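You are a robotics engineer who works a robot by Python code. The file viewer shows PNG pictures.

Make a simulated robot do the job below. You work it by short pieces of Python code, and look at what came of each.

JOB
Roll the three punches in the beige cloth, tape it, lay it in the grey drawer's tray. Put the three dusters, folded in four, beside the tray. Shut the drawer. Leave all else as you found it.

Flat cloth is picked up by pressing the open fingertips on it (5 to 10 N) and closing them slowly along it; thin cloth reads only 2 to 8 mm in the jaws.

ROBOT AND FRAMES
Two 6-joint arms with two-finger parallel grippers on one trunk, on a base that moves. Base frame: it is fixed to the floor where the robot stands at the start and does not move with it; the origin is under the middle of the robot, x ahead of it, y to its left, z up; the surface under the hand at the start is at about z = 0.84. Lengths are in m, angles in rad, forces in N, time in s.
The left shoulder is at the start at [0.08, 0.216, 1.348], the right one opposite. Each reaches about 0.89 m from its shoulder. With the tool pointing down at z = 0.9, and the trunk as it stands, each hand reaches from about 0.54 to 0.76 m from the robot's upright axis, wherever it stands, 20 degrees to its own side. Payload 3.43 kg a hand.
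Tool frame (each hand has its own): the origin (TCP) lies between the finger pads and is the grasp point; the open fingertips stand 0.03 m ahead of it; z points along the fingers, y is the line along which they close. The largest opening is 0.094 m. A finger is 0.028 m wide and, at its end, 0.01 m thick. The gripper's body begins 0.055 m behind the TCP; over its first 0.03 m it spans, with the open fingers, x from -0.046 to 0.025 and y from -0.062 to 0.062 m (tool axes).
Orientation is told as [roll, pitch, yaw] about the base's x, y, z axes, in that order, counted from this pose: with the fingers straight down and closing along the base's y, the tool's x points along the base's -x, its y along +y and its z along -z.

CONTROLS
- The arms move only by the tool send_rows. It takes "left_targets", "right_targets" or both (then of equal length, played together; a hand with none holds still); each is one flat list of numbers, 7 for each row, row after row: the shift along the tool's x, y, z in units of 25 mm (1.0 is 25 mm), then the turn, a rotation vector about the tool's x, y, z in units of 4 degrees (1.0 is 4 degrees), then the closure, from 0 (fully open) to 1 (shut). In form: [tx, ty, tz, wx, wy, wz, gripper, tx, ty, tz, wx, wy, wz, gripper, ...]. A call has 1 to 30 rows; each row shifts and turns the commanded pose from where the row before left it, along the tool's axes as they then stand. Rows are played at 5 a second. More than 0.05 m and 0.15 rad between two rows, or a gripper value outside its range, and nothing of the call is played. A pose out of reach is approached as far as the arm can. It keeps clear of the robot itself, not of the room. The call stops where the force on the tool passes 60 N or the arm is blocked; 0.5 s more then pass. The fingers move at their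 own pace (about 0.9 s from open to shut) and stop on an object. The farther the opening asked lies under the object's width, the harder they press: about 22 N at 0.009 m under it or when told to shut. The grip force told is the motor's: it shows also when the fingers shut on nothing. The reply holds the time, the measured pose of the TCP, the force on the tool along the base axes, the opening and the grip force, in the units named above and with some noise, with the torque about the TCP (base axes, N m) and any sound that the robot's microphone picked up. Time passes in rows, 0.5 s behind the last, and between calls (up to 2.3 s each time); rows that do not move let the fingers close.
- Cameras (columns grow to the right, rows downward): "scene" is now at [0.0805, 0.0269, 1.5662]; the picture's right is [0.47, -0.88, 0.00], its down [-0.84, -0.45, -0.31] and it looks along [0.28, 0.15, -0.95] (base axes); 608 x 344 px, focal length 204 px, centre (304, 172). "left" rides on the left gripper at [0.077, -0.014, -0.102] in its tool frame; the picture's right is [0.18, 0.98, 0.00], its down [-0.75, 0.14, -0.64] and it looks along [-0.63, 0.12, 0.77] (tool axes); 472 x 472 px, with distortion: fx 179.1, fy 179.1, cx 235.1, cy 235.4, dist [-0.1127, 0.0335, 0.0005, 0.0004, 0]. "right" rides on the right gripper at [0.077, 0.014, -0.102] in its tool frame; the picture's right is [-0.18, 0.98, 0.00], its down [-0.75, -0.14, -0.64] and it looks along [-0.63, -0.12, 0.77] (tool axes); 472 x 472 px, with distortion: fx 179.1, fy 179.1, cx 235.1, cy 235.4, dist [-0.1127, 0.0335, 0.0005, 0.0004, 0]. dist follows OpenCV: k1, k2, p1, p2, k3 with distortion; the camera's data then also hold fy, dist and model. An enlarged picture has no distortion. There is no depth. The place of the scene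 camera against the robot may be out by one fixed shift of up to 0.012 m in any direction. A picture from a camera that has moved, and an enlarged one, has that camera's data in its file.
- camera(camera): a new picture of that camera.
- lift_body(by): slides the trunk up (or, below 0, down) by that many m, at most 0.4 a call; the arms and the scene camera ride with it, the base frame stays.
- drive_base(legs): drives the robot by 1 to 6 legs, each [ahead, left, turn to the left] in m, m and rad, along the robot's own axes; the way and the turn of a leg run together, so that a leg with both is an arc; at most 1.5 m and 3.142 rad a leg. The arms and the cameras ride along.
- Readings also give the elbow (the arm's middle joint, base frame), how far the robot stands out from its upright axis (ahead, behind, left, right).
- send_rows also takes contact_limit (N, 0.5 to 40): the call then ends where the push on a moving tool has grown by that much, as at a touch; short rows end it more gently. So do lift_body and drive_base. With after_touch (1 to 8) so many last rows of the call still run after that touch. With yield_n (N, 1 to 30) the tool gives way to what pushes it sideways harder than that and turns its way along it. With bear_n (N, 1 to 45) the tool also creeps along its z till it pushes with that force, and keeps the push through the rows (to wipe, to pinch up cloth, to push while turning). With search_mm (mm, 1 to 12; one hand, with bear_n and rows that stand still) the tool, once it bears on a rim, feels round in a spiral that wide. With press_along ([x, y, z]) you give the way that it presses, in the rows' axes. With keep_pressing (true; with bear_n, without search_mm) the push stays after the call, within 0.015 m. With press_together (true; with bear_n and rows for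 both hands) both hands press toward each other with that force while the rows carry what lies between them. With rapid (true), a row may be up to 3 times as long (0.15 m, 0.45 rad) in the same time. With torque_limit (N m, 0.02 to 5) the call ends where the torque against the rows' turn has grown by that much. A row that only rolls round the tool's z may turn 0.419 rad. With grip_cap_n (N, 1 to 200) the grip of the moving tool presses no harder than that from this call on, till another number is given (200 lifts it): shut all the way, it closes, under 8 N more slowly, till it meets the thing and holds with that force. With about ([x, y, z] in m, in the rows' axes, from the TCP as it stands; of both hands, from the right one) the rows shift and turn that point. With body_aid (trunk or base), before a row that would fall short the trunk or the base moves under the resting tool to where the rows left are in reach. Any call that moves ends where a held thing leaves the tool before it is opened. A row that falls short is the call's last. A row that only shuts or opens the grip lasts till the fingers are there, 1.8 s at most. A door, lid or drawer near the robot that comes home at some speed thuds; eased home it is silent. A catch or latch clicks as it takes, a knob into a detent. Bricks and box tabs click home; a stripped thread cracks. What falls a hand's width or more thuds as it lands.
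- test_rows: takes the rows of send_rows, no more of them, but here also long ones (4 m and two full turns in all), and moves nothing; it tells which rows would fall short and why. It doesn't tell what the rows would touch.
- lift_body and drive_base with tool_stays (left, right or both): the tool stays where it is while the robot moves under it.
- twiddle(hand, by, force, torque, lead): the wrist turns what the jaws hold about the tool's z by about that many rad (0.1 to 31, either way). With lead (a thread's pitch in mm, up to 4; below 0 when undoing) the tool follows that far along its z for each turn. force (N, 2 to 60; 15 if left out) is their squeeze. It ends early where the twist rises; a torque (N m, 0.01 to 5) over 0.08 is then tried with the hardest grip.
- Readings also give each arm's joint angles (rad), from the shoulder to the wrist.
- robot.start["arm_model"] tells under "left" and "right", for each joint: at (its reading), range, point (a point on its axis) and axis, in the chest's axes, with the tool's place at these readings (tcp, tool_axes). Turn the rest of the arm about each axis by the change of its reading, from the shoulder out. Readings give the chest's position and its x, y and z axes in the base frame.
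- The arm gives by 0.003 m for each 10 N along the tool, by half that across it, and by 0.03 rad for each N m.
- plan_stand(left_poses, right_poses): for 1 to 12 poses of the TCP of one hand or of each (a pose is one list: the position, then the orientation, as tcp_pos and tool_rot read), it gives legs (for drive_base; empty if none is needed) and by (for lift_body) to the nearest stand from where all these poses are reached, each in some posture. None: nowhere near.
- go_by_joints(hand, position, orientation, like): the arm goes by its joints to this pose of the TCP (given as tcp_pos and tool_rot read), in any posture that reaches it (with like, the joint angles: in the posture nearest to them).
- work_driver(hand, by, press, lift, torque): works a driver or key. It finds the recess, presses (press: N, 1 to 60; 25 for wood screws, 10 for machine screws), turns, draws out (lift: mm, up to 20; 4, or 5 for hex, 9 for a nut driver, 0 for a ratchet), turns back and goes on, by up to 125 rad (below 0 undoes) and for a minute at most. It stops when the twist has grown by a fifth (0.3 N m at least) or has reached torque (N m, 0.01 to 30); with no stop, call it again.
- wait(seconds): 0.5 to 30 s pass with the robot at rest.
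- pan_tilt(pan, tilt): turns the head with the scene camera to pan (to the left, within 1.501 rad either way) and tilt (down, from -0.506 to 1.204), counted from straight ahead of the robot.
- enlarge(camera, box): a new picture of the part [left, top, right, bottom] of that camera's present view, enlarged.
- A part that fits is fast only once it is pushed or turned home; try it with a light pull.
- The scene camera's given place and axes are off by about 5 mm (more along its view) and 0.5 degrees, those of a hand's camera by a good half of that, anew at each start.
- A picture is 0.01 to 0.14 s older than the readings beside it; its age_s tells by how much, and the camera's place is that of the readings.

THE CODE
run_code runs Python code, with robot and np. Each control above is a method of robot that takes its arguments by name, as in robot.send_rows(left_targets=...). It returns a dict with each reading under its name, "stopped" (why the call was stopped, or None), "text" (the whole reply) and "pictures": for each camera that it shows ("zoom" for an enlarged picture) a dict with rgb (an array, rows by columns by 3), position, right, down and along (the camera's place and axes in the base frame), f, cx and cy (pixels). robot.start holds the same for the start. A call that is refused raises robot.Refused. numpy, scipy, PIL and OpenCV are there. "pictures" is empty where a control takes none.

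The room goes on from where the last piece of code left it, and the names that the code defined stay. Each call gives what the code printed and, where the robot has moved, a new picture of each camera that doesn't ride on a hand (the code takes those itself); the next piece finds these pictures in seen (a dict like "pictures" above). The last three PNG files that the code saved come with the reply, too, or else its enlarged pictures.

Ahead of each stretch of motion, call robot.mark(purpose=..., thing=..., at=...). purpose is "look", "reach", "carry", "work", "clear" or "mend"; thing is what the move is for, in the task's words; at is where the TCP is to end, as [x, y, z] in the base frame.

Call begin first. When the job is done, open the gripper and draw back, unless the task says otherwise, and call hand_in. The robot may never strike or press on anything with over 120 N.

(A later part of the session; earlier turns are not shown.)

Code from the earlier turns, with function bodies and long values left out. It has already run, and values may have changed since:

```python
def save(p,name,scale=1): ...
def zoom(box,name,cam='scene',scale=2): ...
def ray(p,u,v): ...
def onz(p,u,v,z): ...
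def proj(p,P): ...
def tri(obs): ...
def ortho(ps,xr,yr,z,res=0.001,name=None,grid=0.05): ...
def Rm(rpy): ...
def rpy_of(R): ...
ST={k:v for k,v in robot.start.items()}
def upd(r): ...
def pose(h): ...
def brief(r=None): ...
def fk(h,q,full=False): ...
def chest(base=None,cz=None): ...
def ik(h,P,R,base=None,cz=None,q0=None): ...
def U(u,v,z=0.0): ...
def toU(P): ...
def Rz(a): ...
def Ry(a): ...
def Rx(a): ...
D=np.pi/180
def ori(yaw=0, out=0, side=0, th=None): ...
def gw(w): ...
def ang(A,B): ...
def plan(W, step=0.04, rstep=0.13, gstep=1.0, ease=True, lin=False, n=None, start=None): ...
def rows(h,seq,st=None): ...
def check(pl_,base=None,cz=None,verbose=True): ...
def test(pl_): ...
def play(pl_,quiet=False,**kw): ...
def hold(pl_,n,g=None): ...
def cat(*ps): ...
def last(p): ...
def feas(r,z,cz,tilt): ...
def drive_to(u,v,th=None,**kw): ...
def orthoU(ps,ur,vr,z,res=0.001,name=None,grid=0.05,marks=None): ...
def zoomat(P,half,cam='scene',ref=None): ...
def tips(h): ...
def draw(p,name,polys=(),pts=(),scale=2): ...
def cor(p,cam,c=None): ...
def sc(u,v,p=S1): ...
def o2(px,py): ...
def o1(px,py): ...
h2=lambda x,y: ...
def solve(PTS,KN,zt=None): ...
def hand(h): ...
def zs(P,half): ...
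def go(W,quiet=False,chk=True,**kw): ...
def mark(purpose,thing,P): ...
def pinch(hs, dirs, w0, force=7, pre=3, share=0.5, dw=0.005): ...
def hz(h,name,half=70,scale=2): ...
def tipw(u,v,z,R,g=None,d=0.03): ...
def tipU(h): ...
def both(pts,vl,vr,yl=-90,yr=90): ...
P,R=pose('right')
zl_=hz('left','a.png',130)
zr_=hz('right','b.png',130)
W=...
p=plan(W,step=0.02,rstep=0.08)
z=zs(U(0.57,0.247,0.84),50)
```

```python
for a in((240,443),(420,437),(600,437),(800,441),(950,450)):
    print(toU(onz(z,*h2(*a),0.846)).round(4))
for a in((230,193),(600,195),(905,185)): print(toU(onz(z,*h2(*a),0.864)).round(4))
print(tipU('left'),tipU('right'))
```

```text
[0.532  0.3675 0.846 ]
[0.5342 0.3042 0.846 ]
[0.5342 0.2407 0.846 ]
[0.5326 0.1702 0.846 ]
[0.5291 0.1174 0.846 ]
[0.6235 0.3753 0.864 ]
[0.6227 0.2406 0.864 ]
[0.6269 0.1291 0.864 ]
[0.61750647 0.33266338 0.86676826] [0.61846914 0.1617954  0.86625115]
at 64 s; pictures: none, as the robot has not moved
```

```python
W={'left':[tipw(0.624,0.329,0.860,ori(-92,-17)),tipw(0.625,0.328,0.851,ori(-92,-15))],
   'right':[tipw(0.624,0.158,0.860,ori(88,-17)),tipw(0.625,0.157,0.851,ori(88,-15))]}
r=go(W,step=0.008)
mark('clear','beige cloth',U(0.60,0.20,0.93))
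W={'left':[tipw(0.628,0.328,0.852,ori(-92,-14),gw(0.016)),tipw(0.642,0.328,0.862,ori(-92,-12),gw(0.022)),tipw(0.645,0.345,0.885,ori(-92,-10),gw(0.03)),tipw(0.60,0.42,0.92,ori(-92,-8),gw(0.045))],
   'right':[tipw(0.628,0.157,0.852,ori(88,-14),gw(0.016)),tipw(0.642,0.157,0.862,ori(88,-12),gw(0.022)),tipw(0.64,0.165,0.885,ori(88,-8),gw(0.04)),tipw(0.575,0.20,0.895,ori(88,0),gw(0.08))]}
p=plan(W,step=0.02,gstep=0.17); check(p); r=play(p)
hz('left','a.png',130); hz('right','b.png',150)
z=zs(U(0.57,0.247,0.84),50); save(z,'c.png',2)
```

```text
t=65.6 stop=None base=[0.0202, 0.2529, 0.126] chestz=1.4225
 left: p=[0.5826, 0.4103, 0.88] rot=[-0.262, -0.009, -1.473] F=[-0.8, -0.4, 0.9] w=0.0024 g=3.0 q=[-0.237, 0.705, 0.0, 0.688, 0.063, -1.648, -1.37]
 right: p=[0.605, 0.2404, 0.8796] rot=[0.265, 0.012, 1.667] F=[-2.0, 0.2, 0.6] w=0.002 g=21.9 q=[-0.223, 0.7, 0.0, 0.696, 0.056, -1.655, -1.314]
  | left joints allow a turn about the tool's z of: [1.571, -4.363]
  | right joints allow a turn about the tool's z of: [4.189, -1.571]
left 10 rows; worst 0.0 qmin [-0.23  0.42  0.    0.73  0.01 -1.97 -1.52] qmax [-0.08  0.69  0.    1.41  0.06 -1.65 -1.37] elbow zmin 1.107
right 10 rows; worst 0.0 qmin [-0.37  0.34  0.    0.71  0.   -1.8  -1.32] qmax [-0.23  0.7   0.    1.46  0.06 -1.64 -1.17] elbow zmin 1.094
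t=68.0 stop=None base=[0.0202, 0.2529, 0.126] chestz=1.4225
 left: p=[0.5416, 0.4982, 0.9498] rot=[-0.136, -0.002, -1.466] F=[1.1, 0.5, 0.9] w=0.0452 g=0.2 q=[-0.084, 0.428, 0.0, 1.401, 0.01, -1.963, -1.51]
 right: p=[0.5432, 0.2758, 0.9249] rot=[0.003, 0.005, 1.672] F=[-1.1, 0.2, -2.0] w=0.0796 g=0.0 q=[-0.365, 0.347, 0.0, 1.452, -0.003, -1.805, -1.178]
  | left joints allow a turn about the tool's z of: [1.396, -4.363]
  | right joints allow a turn about the tool's z of: [4.189, -1.745]
at 68 s; pictures: scene, a.png, b.png, c.png
```

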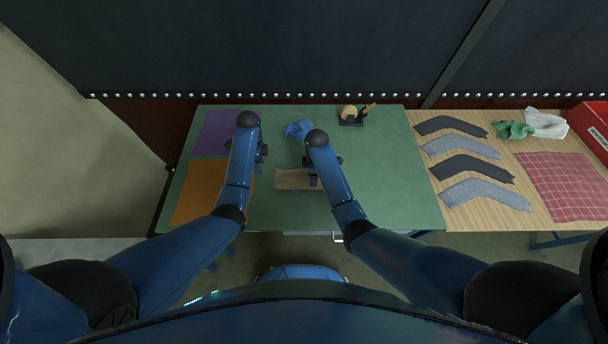

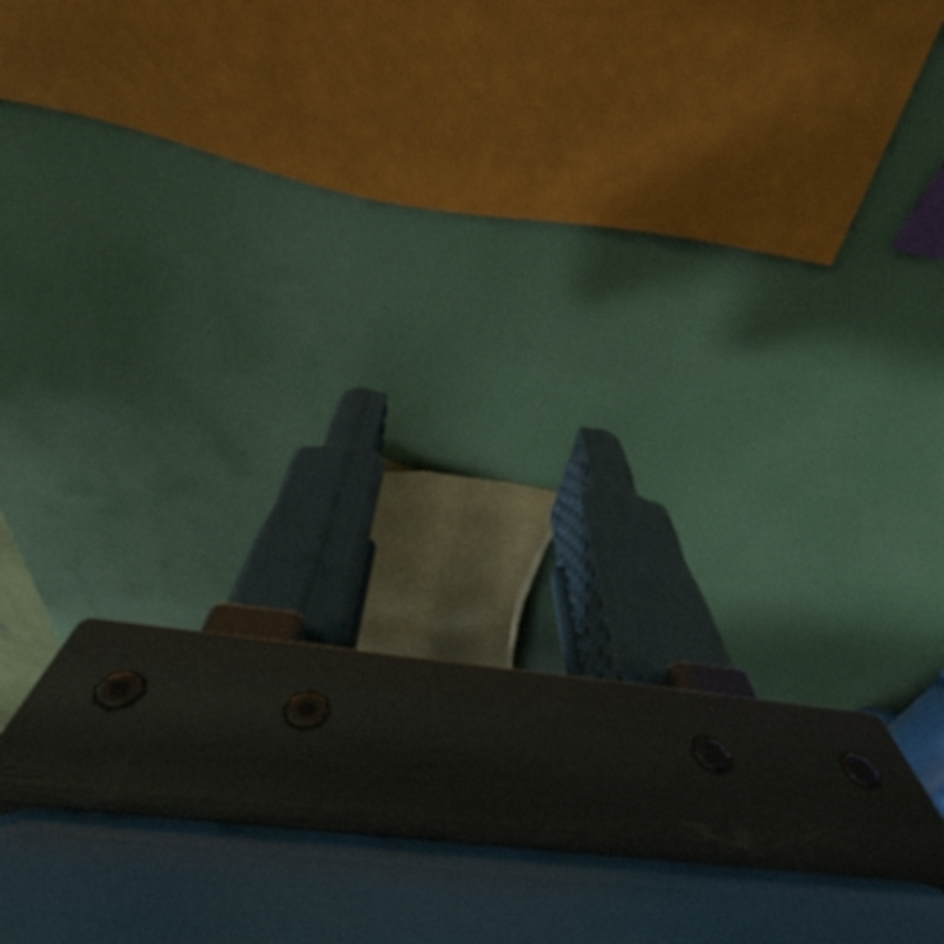

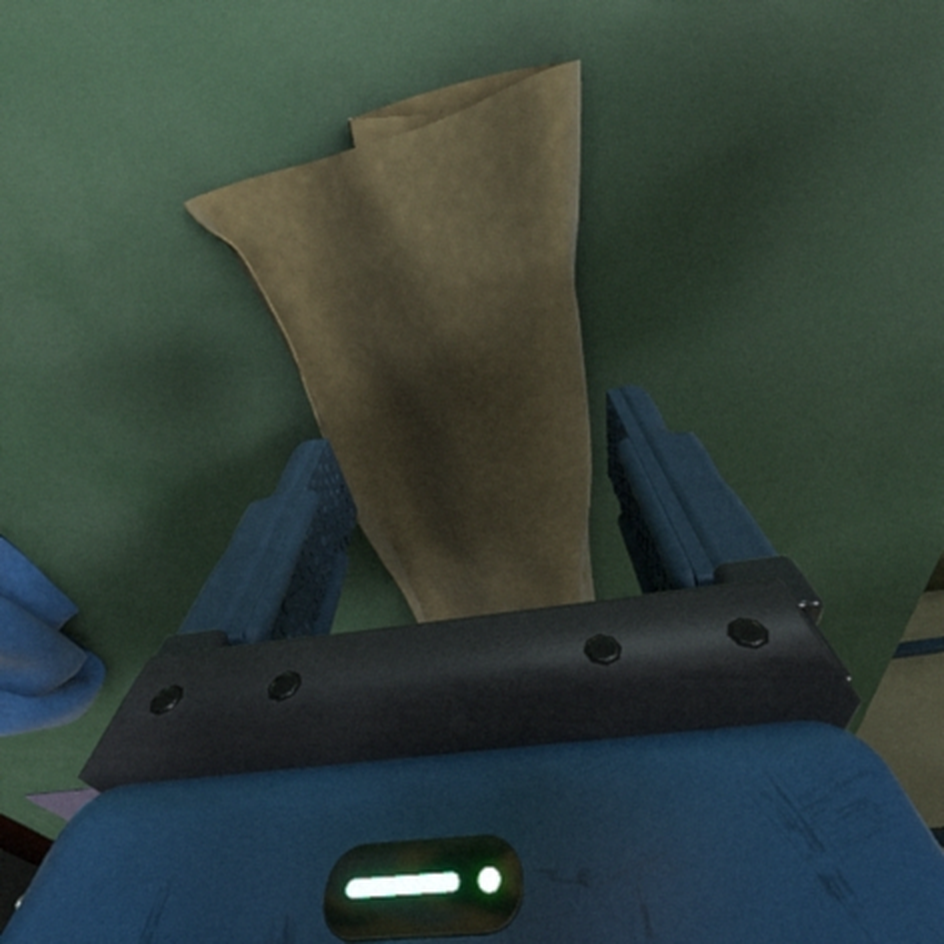

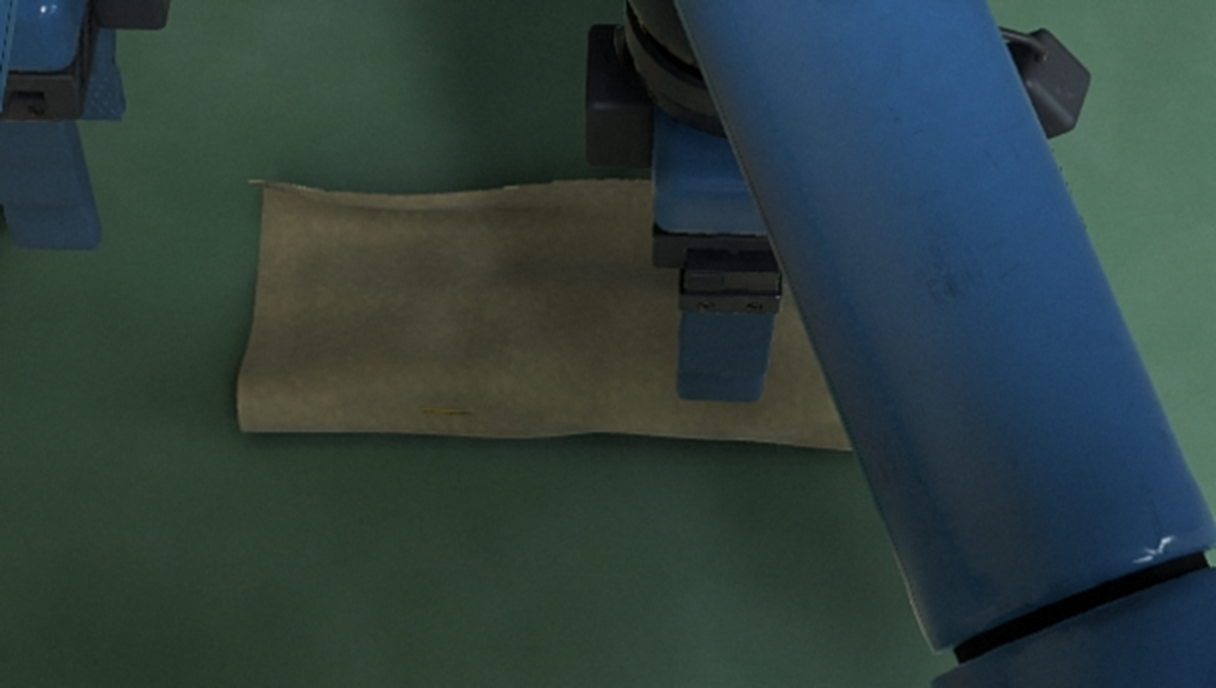

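```python
zr_=hz('right','b.png',150)
for a in((580,62),(578,300),(592,500),(592,600)): print('near',toU(onz(zr_,*h2(*a),0.85)).round(4))
for a in((350,120),(186,203),(300,370),(420,620)): print('far',toU(onz(zr_,*h2(*a),0.845)).round(4))
mark('reach','bundle of punches in cloth',U(0.564,0.225,0.8745))
W={'right':[tipw(0.565,0.225,0.872,ori(88,0),gw(0.070)),tipw(0.5645,0.225,0.8445,ori(88,0),None)]}
r=go(W,step=0.014,quiet=True)
hz('right','a.png',130)
P,R=pose('right')
r=play({'right':[(P,R,gw(w)) for w in(0.062,0.055,0.0,0.0)]})
hz('right','b.png',130)
z=zs(U(0.57,0.247,0.84),50); save(z,'c.png',2)
```

```text
near [0.5265 0.1203 0.85  ]
near [0.5319 0.1775 0.85  ]
near [0.5331 0.2594 0.85  ]
near [0.5374 0.322  0.85  ]
far [0.5888 0.1184 0.845 ]
far [0.6437 0.126  0.845 ]
far [0.6323 0.1809 0.845 ]
far [0.6281 0.3224 0.845 ]
t=71.6 stop=None base=[0.0203, 0.2529, 0.126] chestz=1.4225
 left: p=[0.5419, 0.4978, 0.9499] rot=[-0.136, -0.002, -1.466] F=[1.1, 1.5, 0.0] w=0.0452 g=0.0 q=[-0.086, 0.429, 0.0, 1.4, 0.01, -1.963, -1.508]
 right: p=[0.5288, 0.2993, 0.8746] rot=[0.003, 0.0, 1.672] F=[-1.8, -1.3, -0.1] w=0.0524 g=21.5 q=[-0.421, 0.339, 0.0, 1.307, 0.002, -1.649, -1.121]
  | right joints allow a turn about the tool's z of: [4.014, -1.745]
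at 72 s; pictures: scene, a.png, b.png, c.png
```

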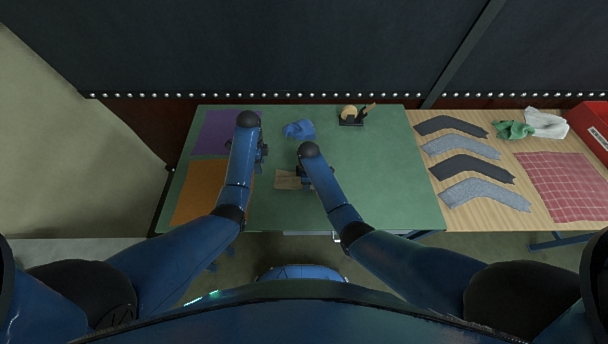

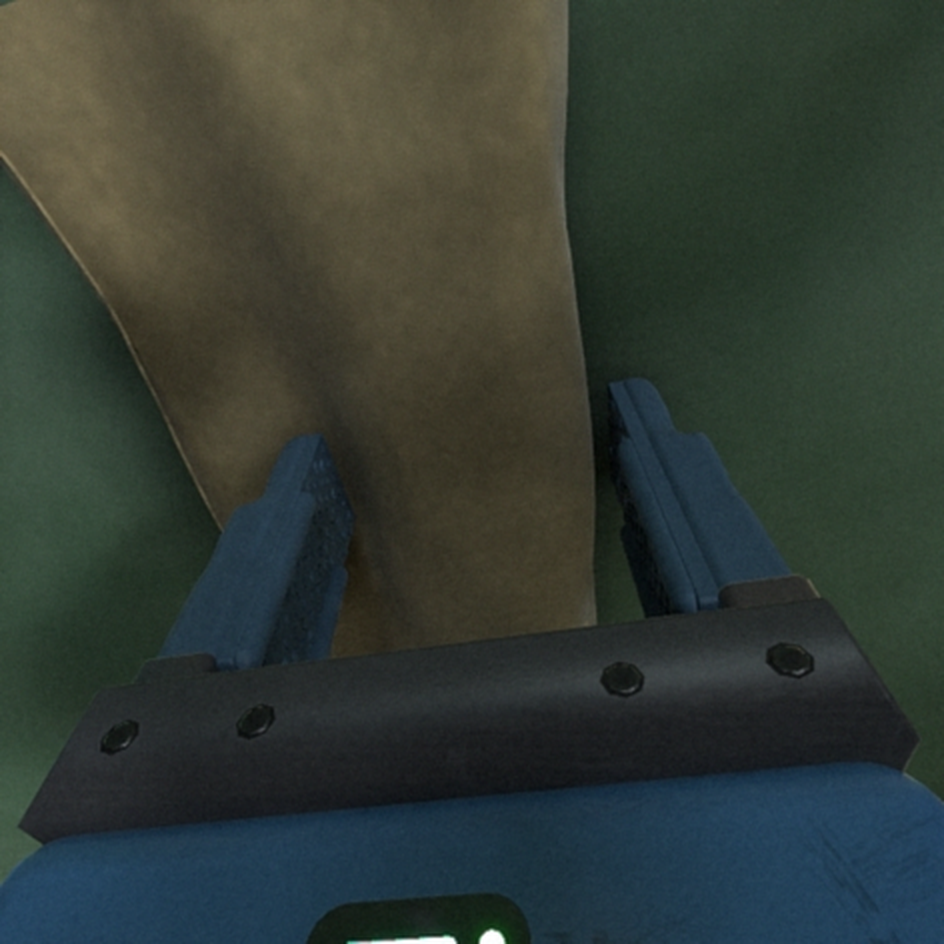

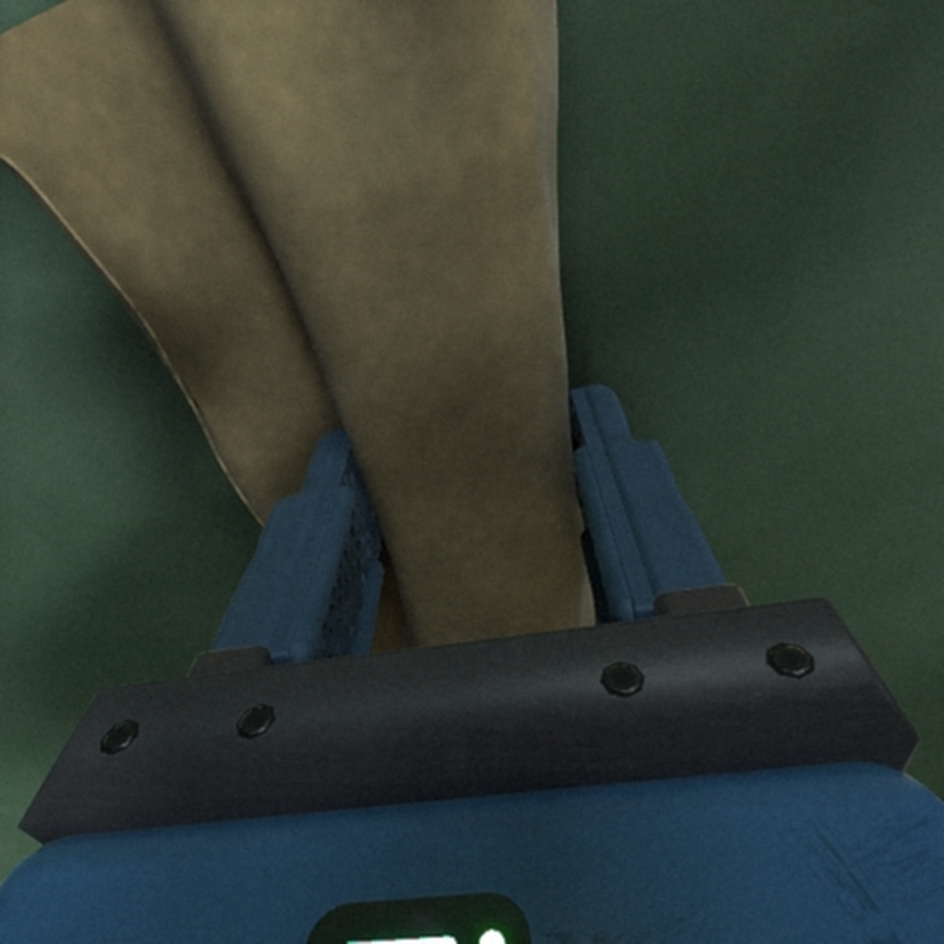

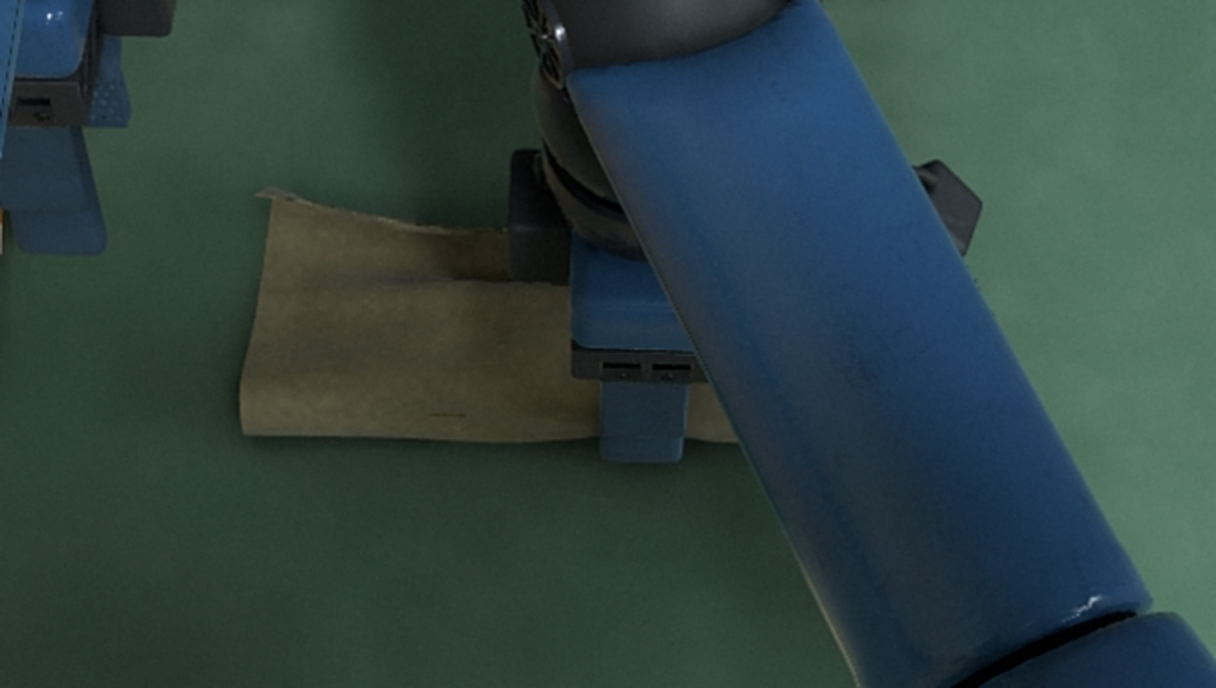

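```python
mark('work','roll',U(0.525,0.225,0.89))
W={'right':[tipw(0.5645-0.012*t/70,0.225,0.8445+0.002+0.037*np.sin(t*D)+0.002*t/70,ori(88+2*t/70,t)) for t in(10,25,40,55,70)]}
p=plan(W,step=0.02,rstep=0.11); check(p); test(p); r=play(p)
hz('right','a.png',130); hz('left','b.png',130)
z=zs(U(0.55,0.247,0.86),50); save(z,'c.png',2)
```

```text
right 13 rows; worst 0.0 qmin [-0.78 -0.18  0.    1.37 -1.26 -1.62 -1.11] qmax [-0.44  0.3   0.    1.72 -0.02 -0.76 -0.1 ] elbow zmin 1.058
every row is in reach
t=75.2 stop=None base=[0.0203, 0.2529, 0.126] chestz=1.4225
 left: p=[0.5422, 0.4978, 0.9499] rot=[-0.138, -0.002, -1.466] F=[1.1, 0.4, 0.1] w=0.0452 g=0.0 q=[-0.086, 0.428, 0.0, 1.401, 0.01, -1.965, -1.508]
 right: p=[0.4896, 0.2933, 0.8935] rot=[-1.22, -0.007, 1.709] F=[-2.6, 5.0, -8.3] w=0.018 g=21.1 q=[-0.764, -0.182, 0.0, 1.566, -1.257, -0.744, -0.098]
  | right joints allow a turn about the tool's z of: [2.967, -2.793]
at 75 s; pictures: scene, a.png, b.png, c.png
```

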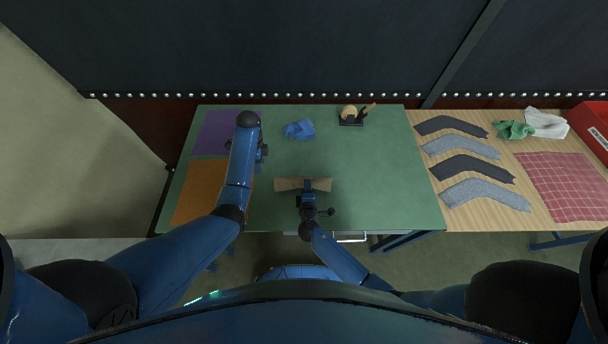

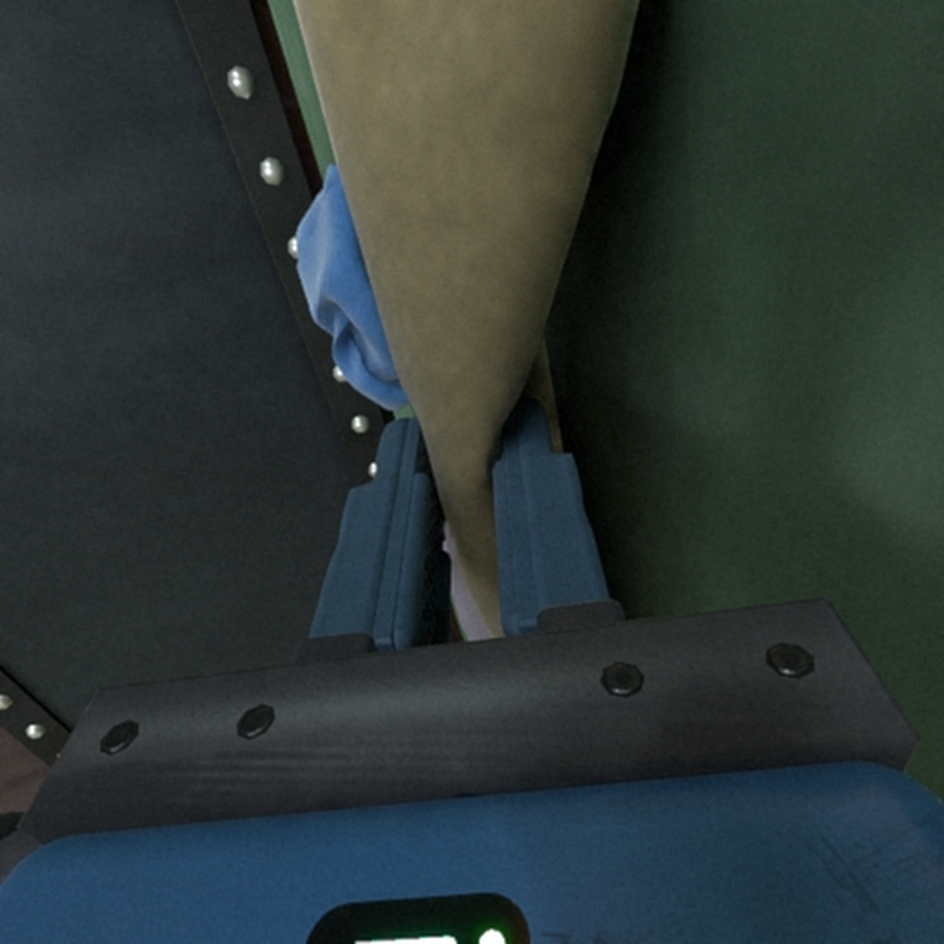

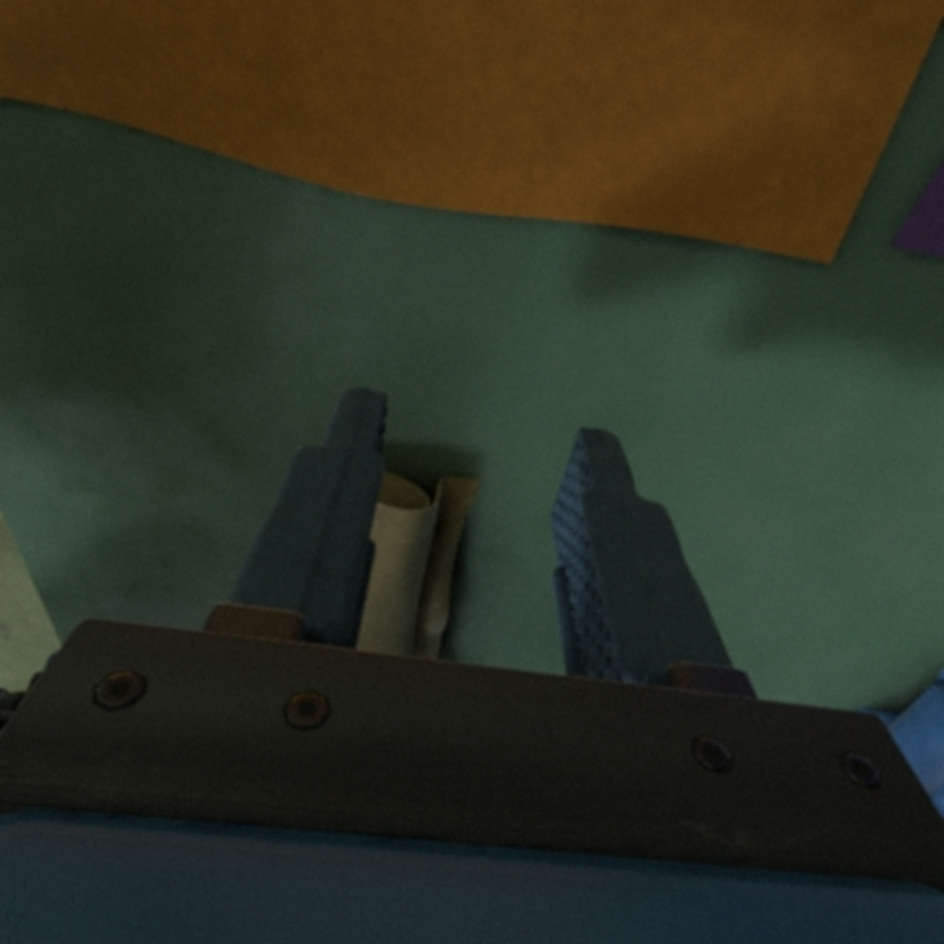

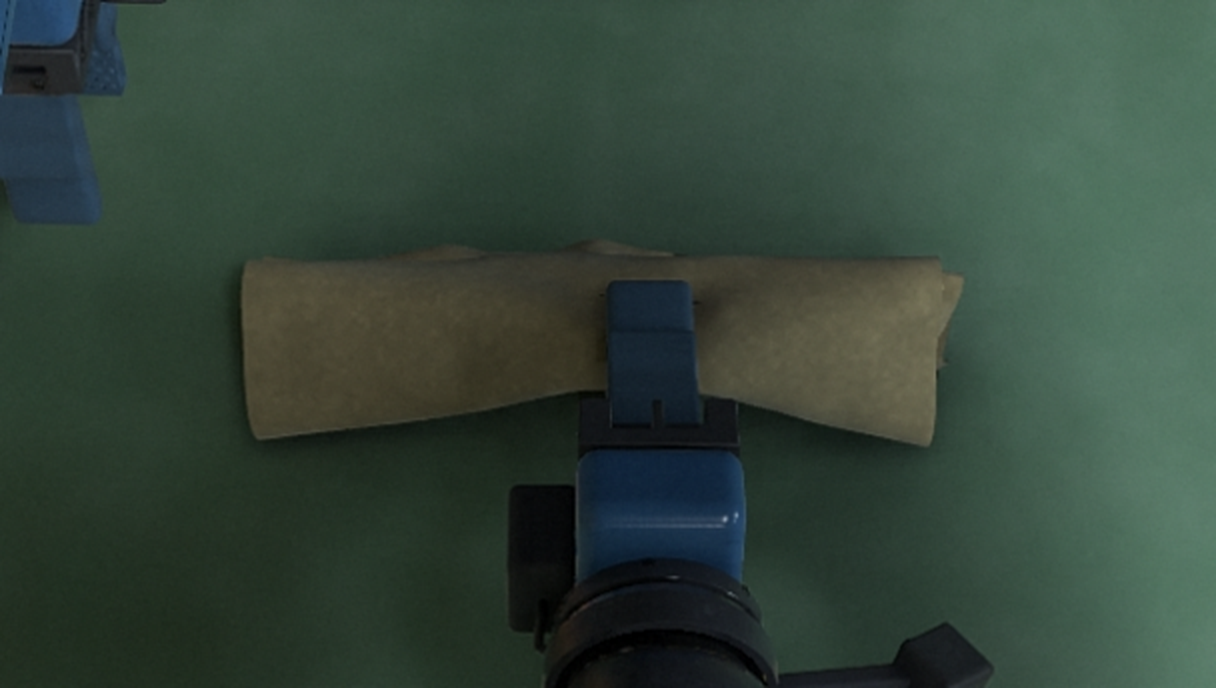

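```python
def hzb(h,box,name,scale=2):
    z=robot.enlarge(camera=h,box=box)['pictures']['zoom']; save(z,name,scale); return cor(z,h)
pR=hand('right'); save(pR,'a.png',2)
zL=hzb('left',[190,190,270,270],'b.png')
z=zs(U(0.55,0.14,0.86),25); save(z,'c.png',2)
print(tipU('right'),ST['right_moment'])
```

```text
[0.55279323 0.22489837 0.88319088] [-0.19, -0.37, -1.09]
at 75 s; pictures: a.png, b.png, c.png
```

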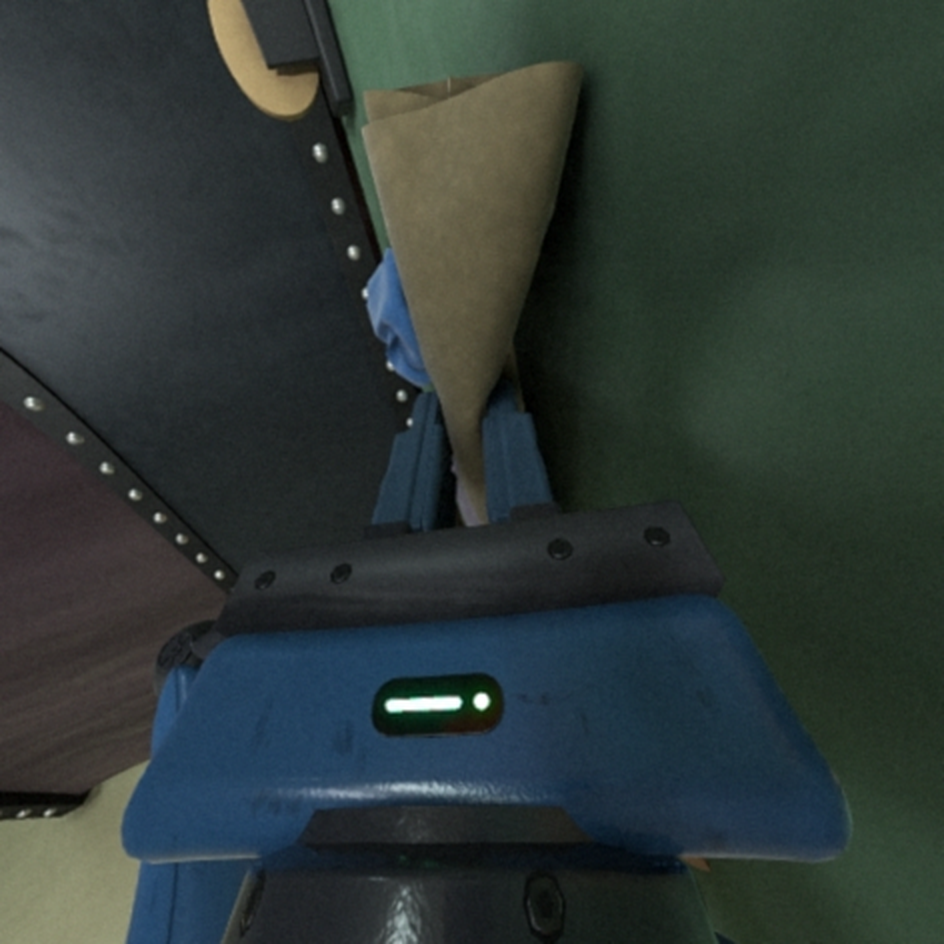

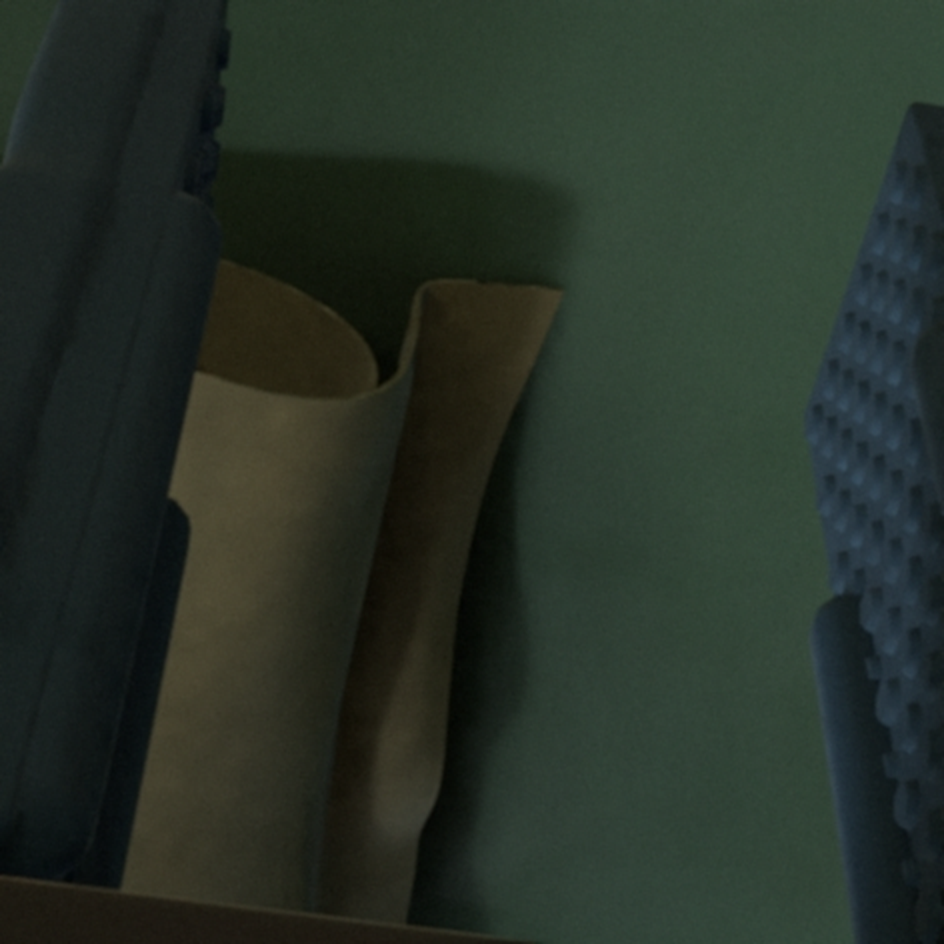

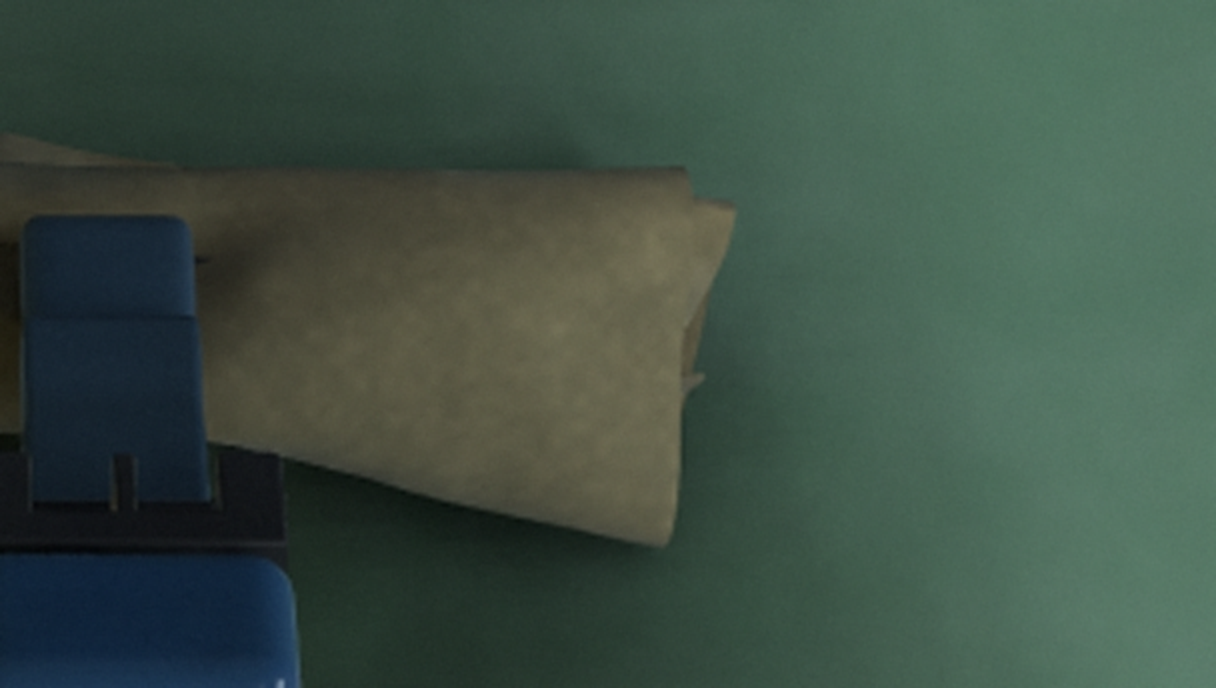

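```python
mark('look','roll',U(0.55,0.44,0.895))
W={'left':[tipw(0.548,0.415,0.873,ori(-90,0,-42),gw(0.075))]}
p=plan(W,step=0.03); check(p); r=play(p)
pL=hand('left'); save(pL,'a.png',2)
u_,v_=proj(pL,U(0.545,0.34,0.87))[0]; print(u_,v_)
zL=hzb('left',[int(u_-45),int(v_-45),int(u_+45),int(v_+45)],'b.png')
def bright(p,name,g=0.55,scale=2):
    q=dict(p); q['rgb']=(255*(np.asarray(p['rgb'])/255.)**g); save(q,name,scale)
bright(zL,'b.png')
```

```text
left 7 rows; worst 0.0 qmin [-0.05  0.2   0.    1.4   0.08 -1.95 -1.74] qmax [ 0.27  0.39  0.    1.49  0.72 -1.77 -1.52] elbow zmin 1.075
t=77.3 stop=None base=[0.0203, 0.2529, 0.126] chestz=1.4225
 left: p=[0.4849, 0.5052, 0.8947] rot=[-0.002, -0.738, -1.438] F=[0.8, 3.6, 0.1] w=0.076 g=0.0 q=[0.26, 0.208, 0.0, 1.389, 0.724, -1.765, -1.745]
 right: p=[0.4889, 0.2929, 0.8933] rot=[-1.229, -0.004, 1.709] F=[-4.1, 3.5, -7.5] w=0.018 g=21.3 q=[-0.768, -0.182, 0.0, 1.56, -1.276, -0.745, -0.082]
  | left joints allow a turn about the tool's z of: [1.222, -4.712]
223.01414683062802 222.46826020183303
at 77 s; pictures: scene, a.png, b.png
```

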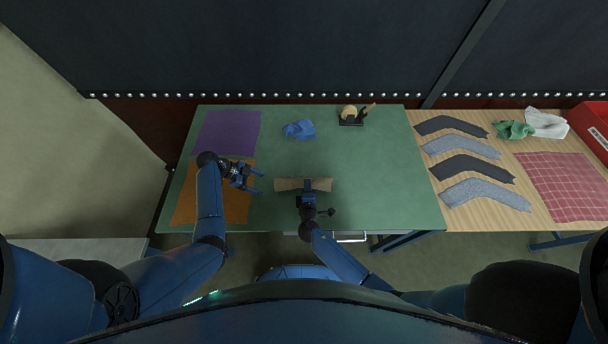

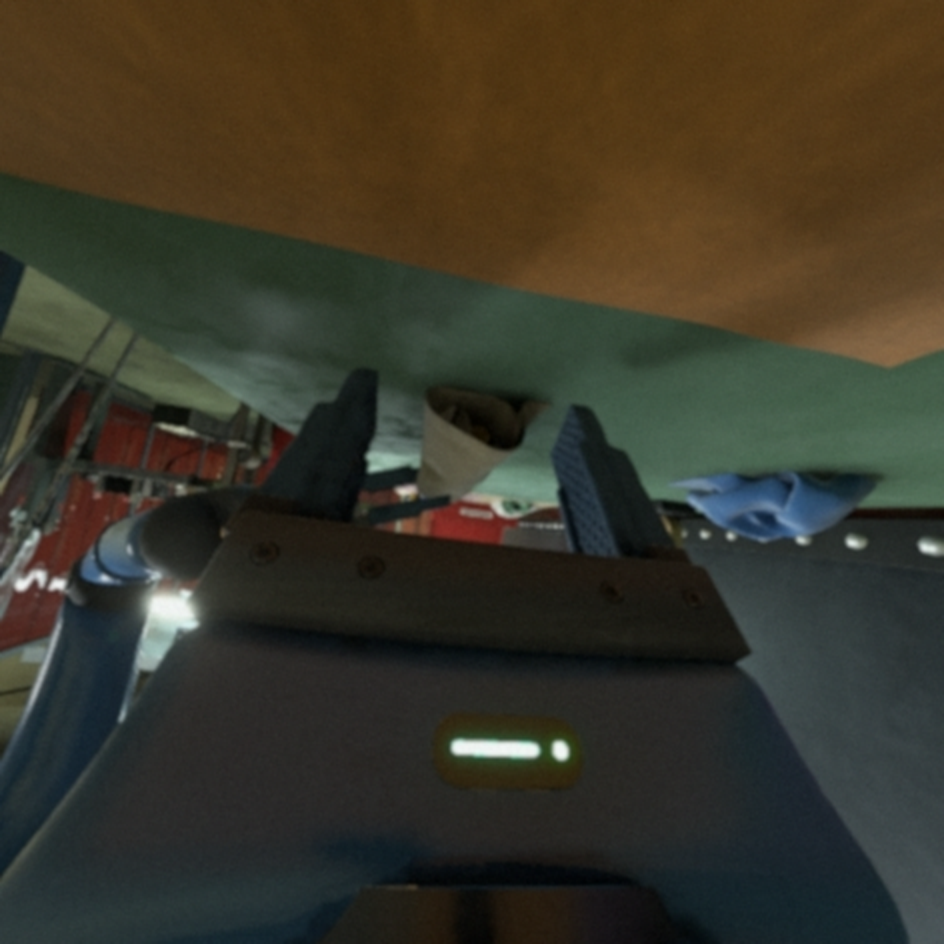

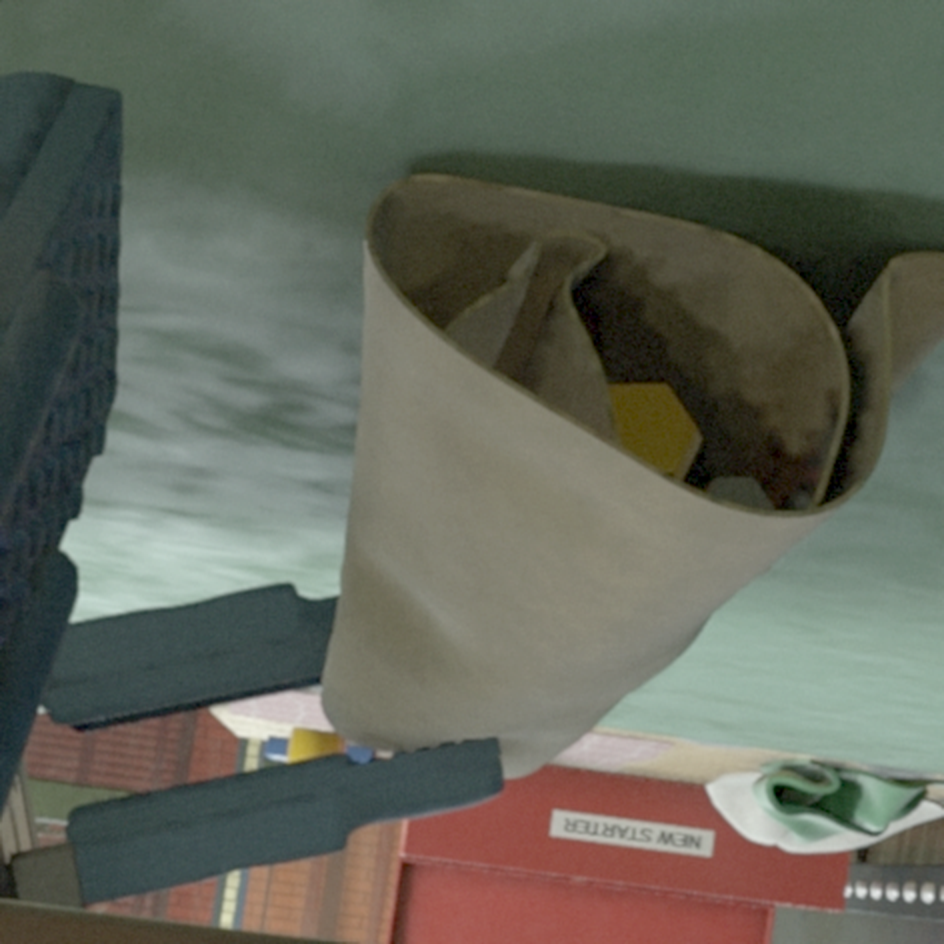

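```python
def onv(p,u,v,V):
    o,d=ray(p,u,v); o=toU(o); d=toU(d); return o+d*(V-o[1])/d[1]
for nm,a,V in(('brass',(645,432),0.329),('pin',(737,500),0.33),('tube near',(367,230),0.368),('tube bottom',(600,205),0.368),('tube far',(848,380),0.368),('top',(780,515),0.372),('leftover foot',(900,256),0.372),('inner end',(570,235),0.36),('upper tip',(497,740),0.239),('cloth near in jaws',(325,700),0.24),('top beyond tip',(520,778),0.24),('far sil',(700,630),0.3)):
    print(nm,onv(zL,*h2(*a),V).round(4))
q=dict(zL); q['rgb']=np.rot90(np.asarray(zL['rgb']),2); bright(q,'b.png',0.5)
```

```text
brass [0.566  0.329  0.8579]
pin [0.5788 0.33   0.8652]
tube near [0.5287 0.368  0.8506]
tube bottom [0.553  0.368  0.8436]
tube far [0.5823 0.368  0.8585]
top [0.5757 0.372  0.8754]
leftover foot [0.5856 0.372  0.8451]
inner end [0.5508 0.36   0.8446]
upper tip [0.5586 0.239  0.8936]
cloth near in jaws [0.5284 0.24   0.8908]
top beyond tip [0.5634 0.24   0.8997]
far sil [0.5812 0.3    0.8783]
at 77 s; pictures: b.png
```

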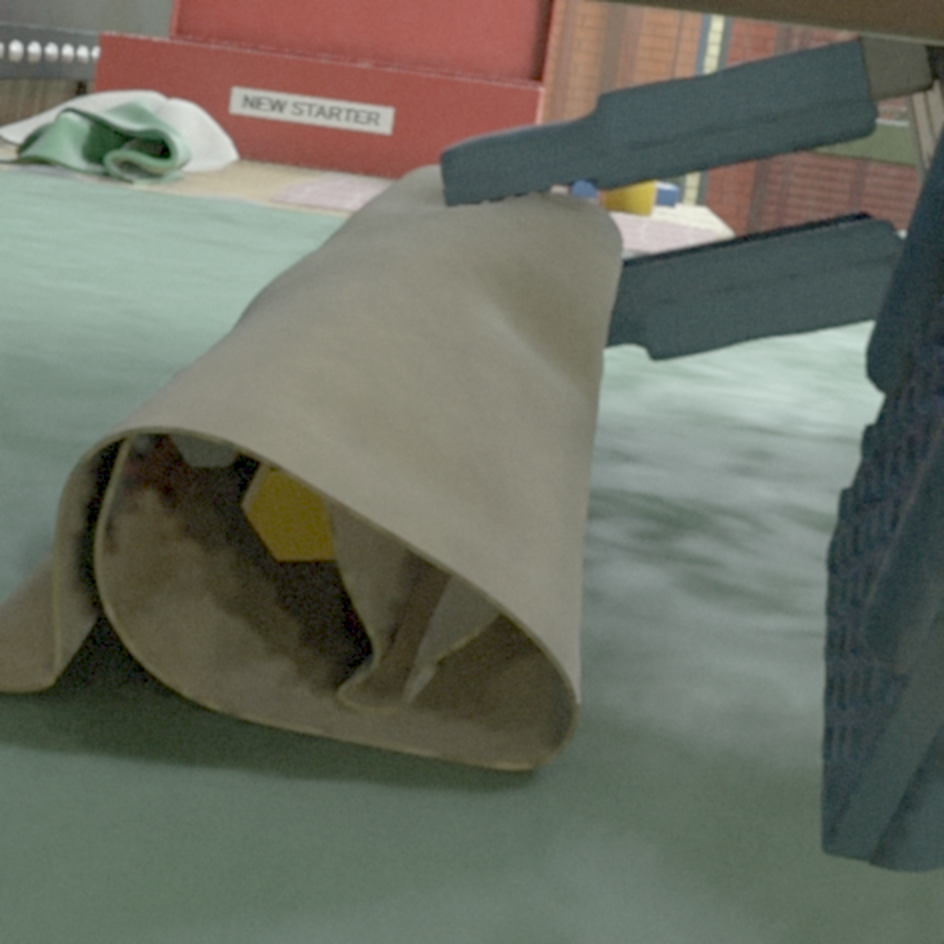

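```python
W={'left':[tipw(0.565,0.39,0.925,ori(-90,-8,-22),gw(0.084)),tipw(0.577,0.29,0.935,ori(-90,-17,-3),None),tipw(0.569,0.264,0.908,ori(-90,-18),None)]}
p1=plan(W,step=0.035); check(p1)
p2=plan({'left':[tipw(0.553,0.264,0.861,ori(-90,-18),None)]},step=0.015,start=last(p1)); check(p2); test(cat(p1,p2))
```

```text
short left 5 0.0051 [-0.19  0.45  0.    1.38  0.23 -2.01 -1.31]
  short left 6 0.0081 [-0.28  0.52  0.    1.26  0.17 -2.01 -1.24]
left 9 rows; worst 0.0081 qmin [-0.37  0.22  0.    1.12  0.12 -2.01 -1.7 ] qmax [ 0.24  0.56  0.    1.54  0.67 -1.81 -1.17] elbow zmin 1.077
left 5 rows; worst 0.0 qmin [-0.38  0.52  0.    1.04  0.12 -1.95 -1.17] qmax [-0.37  0.55  0.    1.11  0.12 -1.85 -1.17] elbow zmin 1.126
left hand would fall short: row 6, 7 (row 6: joint 5 at its end (1 is at the shoulder); short by 0.024 m and 0.07 rad; another posture of the arm reaches the last pose; with body_aid the robot looks for a place from which the rows are in reach)
at 77 s; pictures: scene
```

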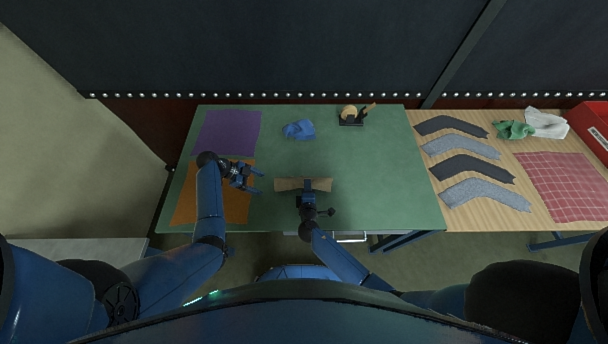

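```python
W={'left':[tipw(0.564,0.385,0.898,ori(-90,-8,-24),gw(0.084)),tipw(0.567,0.29,0.902,ori(-90,-16,-4),None),tipw(0.562,0.265,0.885,ori(-90,-18),None),tipw(0.5535,0.264,0.862,ori(-90,-18),None)]}
p1=plan(W,step=0.025); res=check(p1); t_=test(p1)
if 'every row' in t_['text']:
    mark('reach','roll',U(0.563,0.264,0.89))
    r=play(p1)
    hz('left','a.png',130); hz('right','b.png',130)
```

```text
left 11 rows; worst 0.0 qmin [-0.38  0.22  0.    1.04  0.12 -1.96 -1.7 ] qmax [ 0.23  0.53  0.    1.47  0.67 -1.79 -1.17] elbow zmin 1.077
every row is in reach
t=80.1 stop=None base=[0.0202, 0.2529, 0.126] chestz=1.4225
 left: p=[0.5215, 0.3369, 0.8909] rot=[-0.311, 0.003, -1.438] F=[0.8, 0.2, 0.4] w=0.0832 g=0.1 q=[-0.386, 0.525, 0.0, 1.031, 0.117, -1.847, -1.166]
 right: p=[0.4889, 0.2928, 0.8934] rot=[-1.229, -0.004, 1.709] F=[-4.1, 3.4, -7.4] w=0.018 g=21.8 q=[-0.768, -0.182, 0.0, 1.56, -1.276, -0.745, -0.082]
  | left joints allow a turn about the tool's z of: [1.745, -4.014]
at 80 s; pictures: scene, a.png, b.png
```

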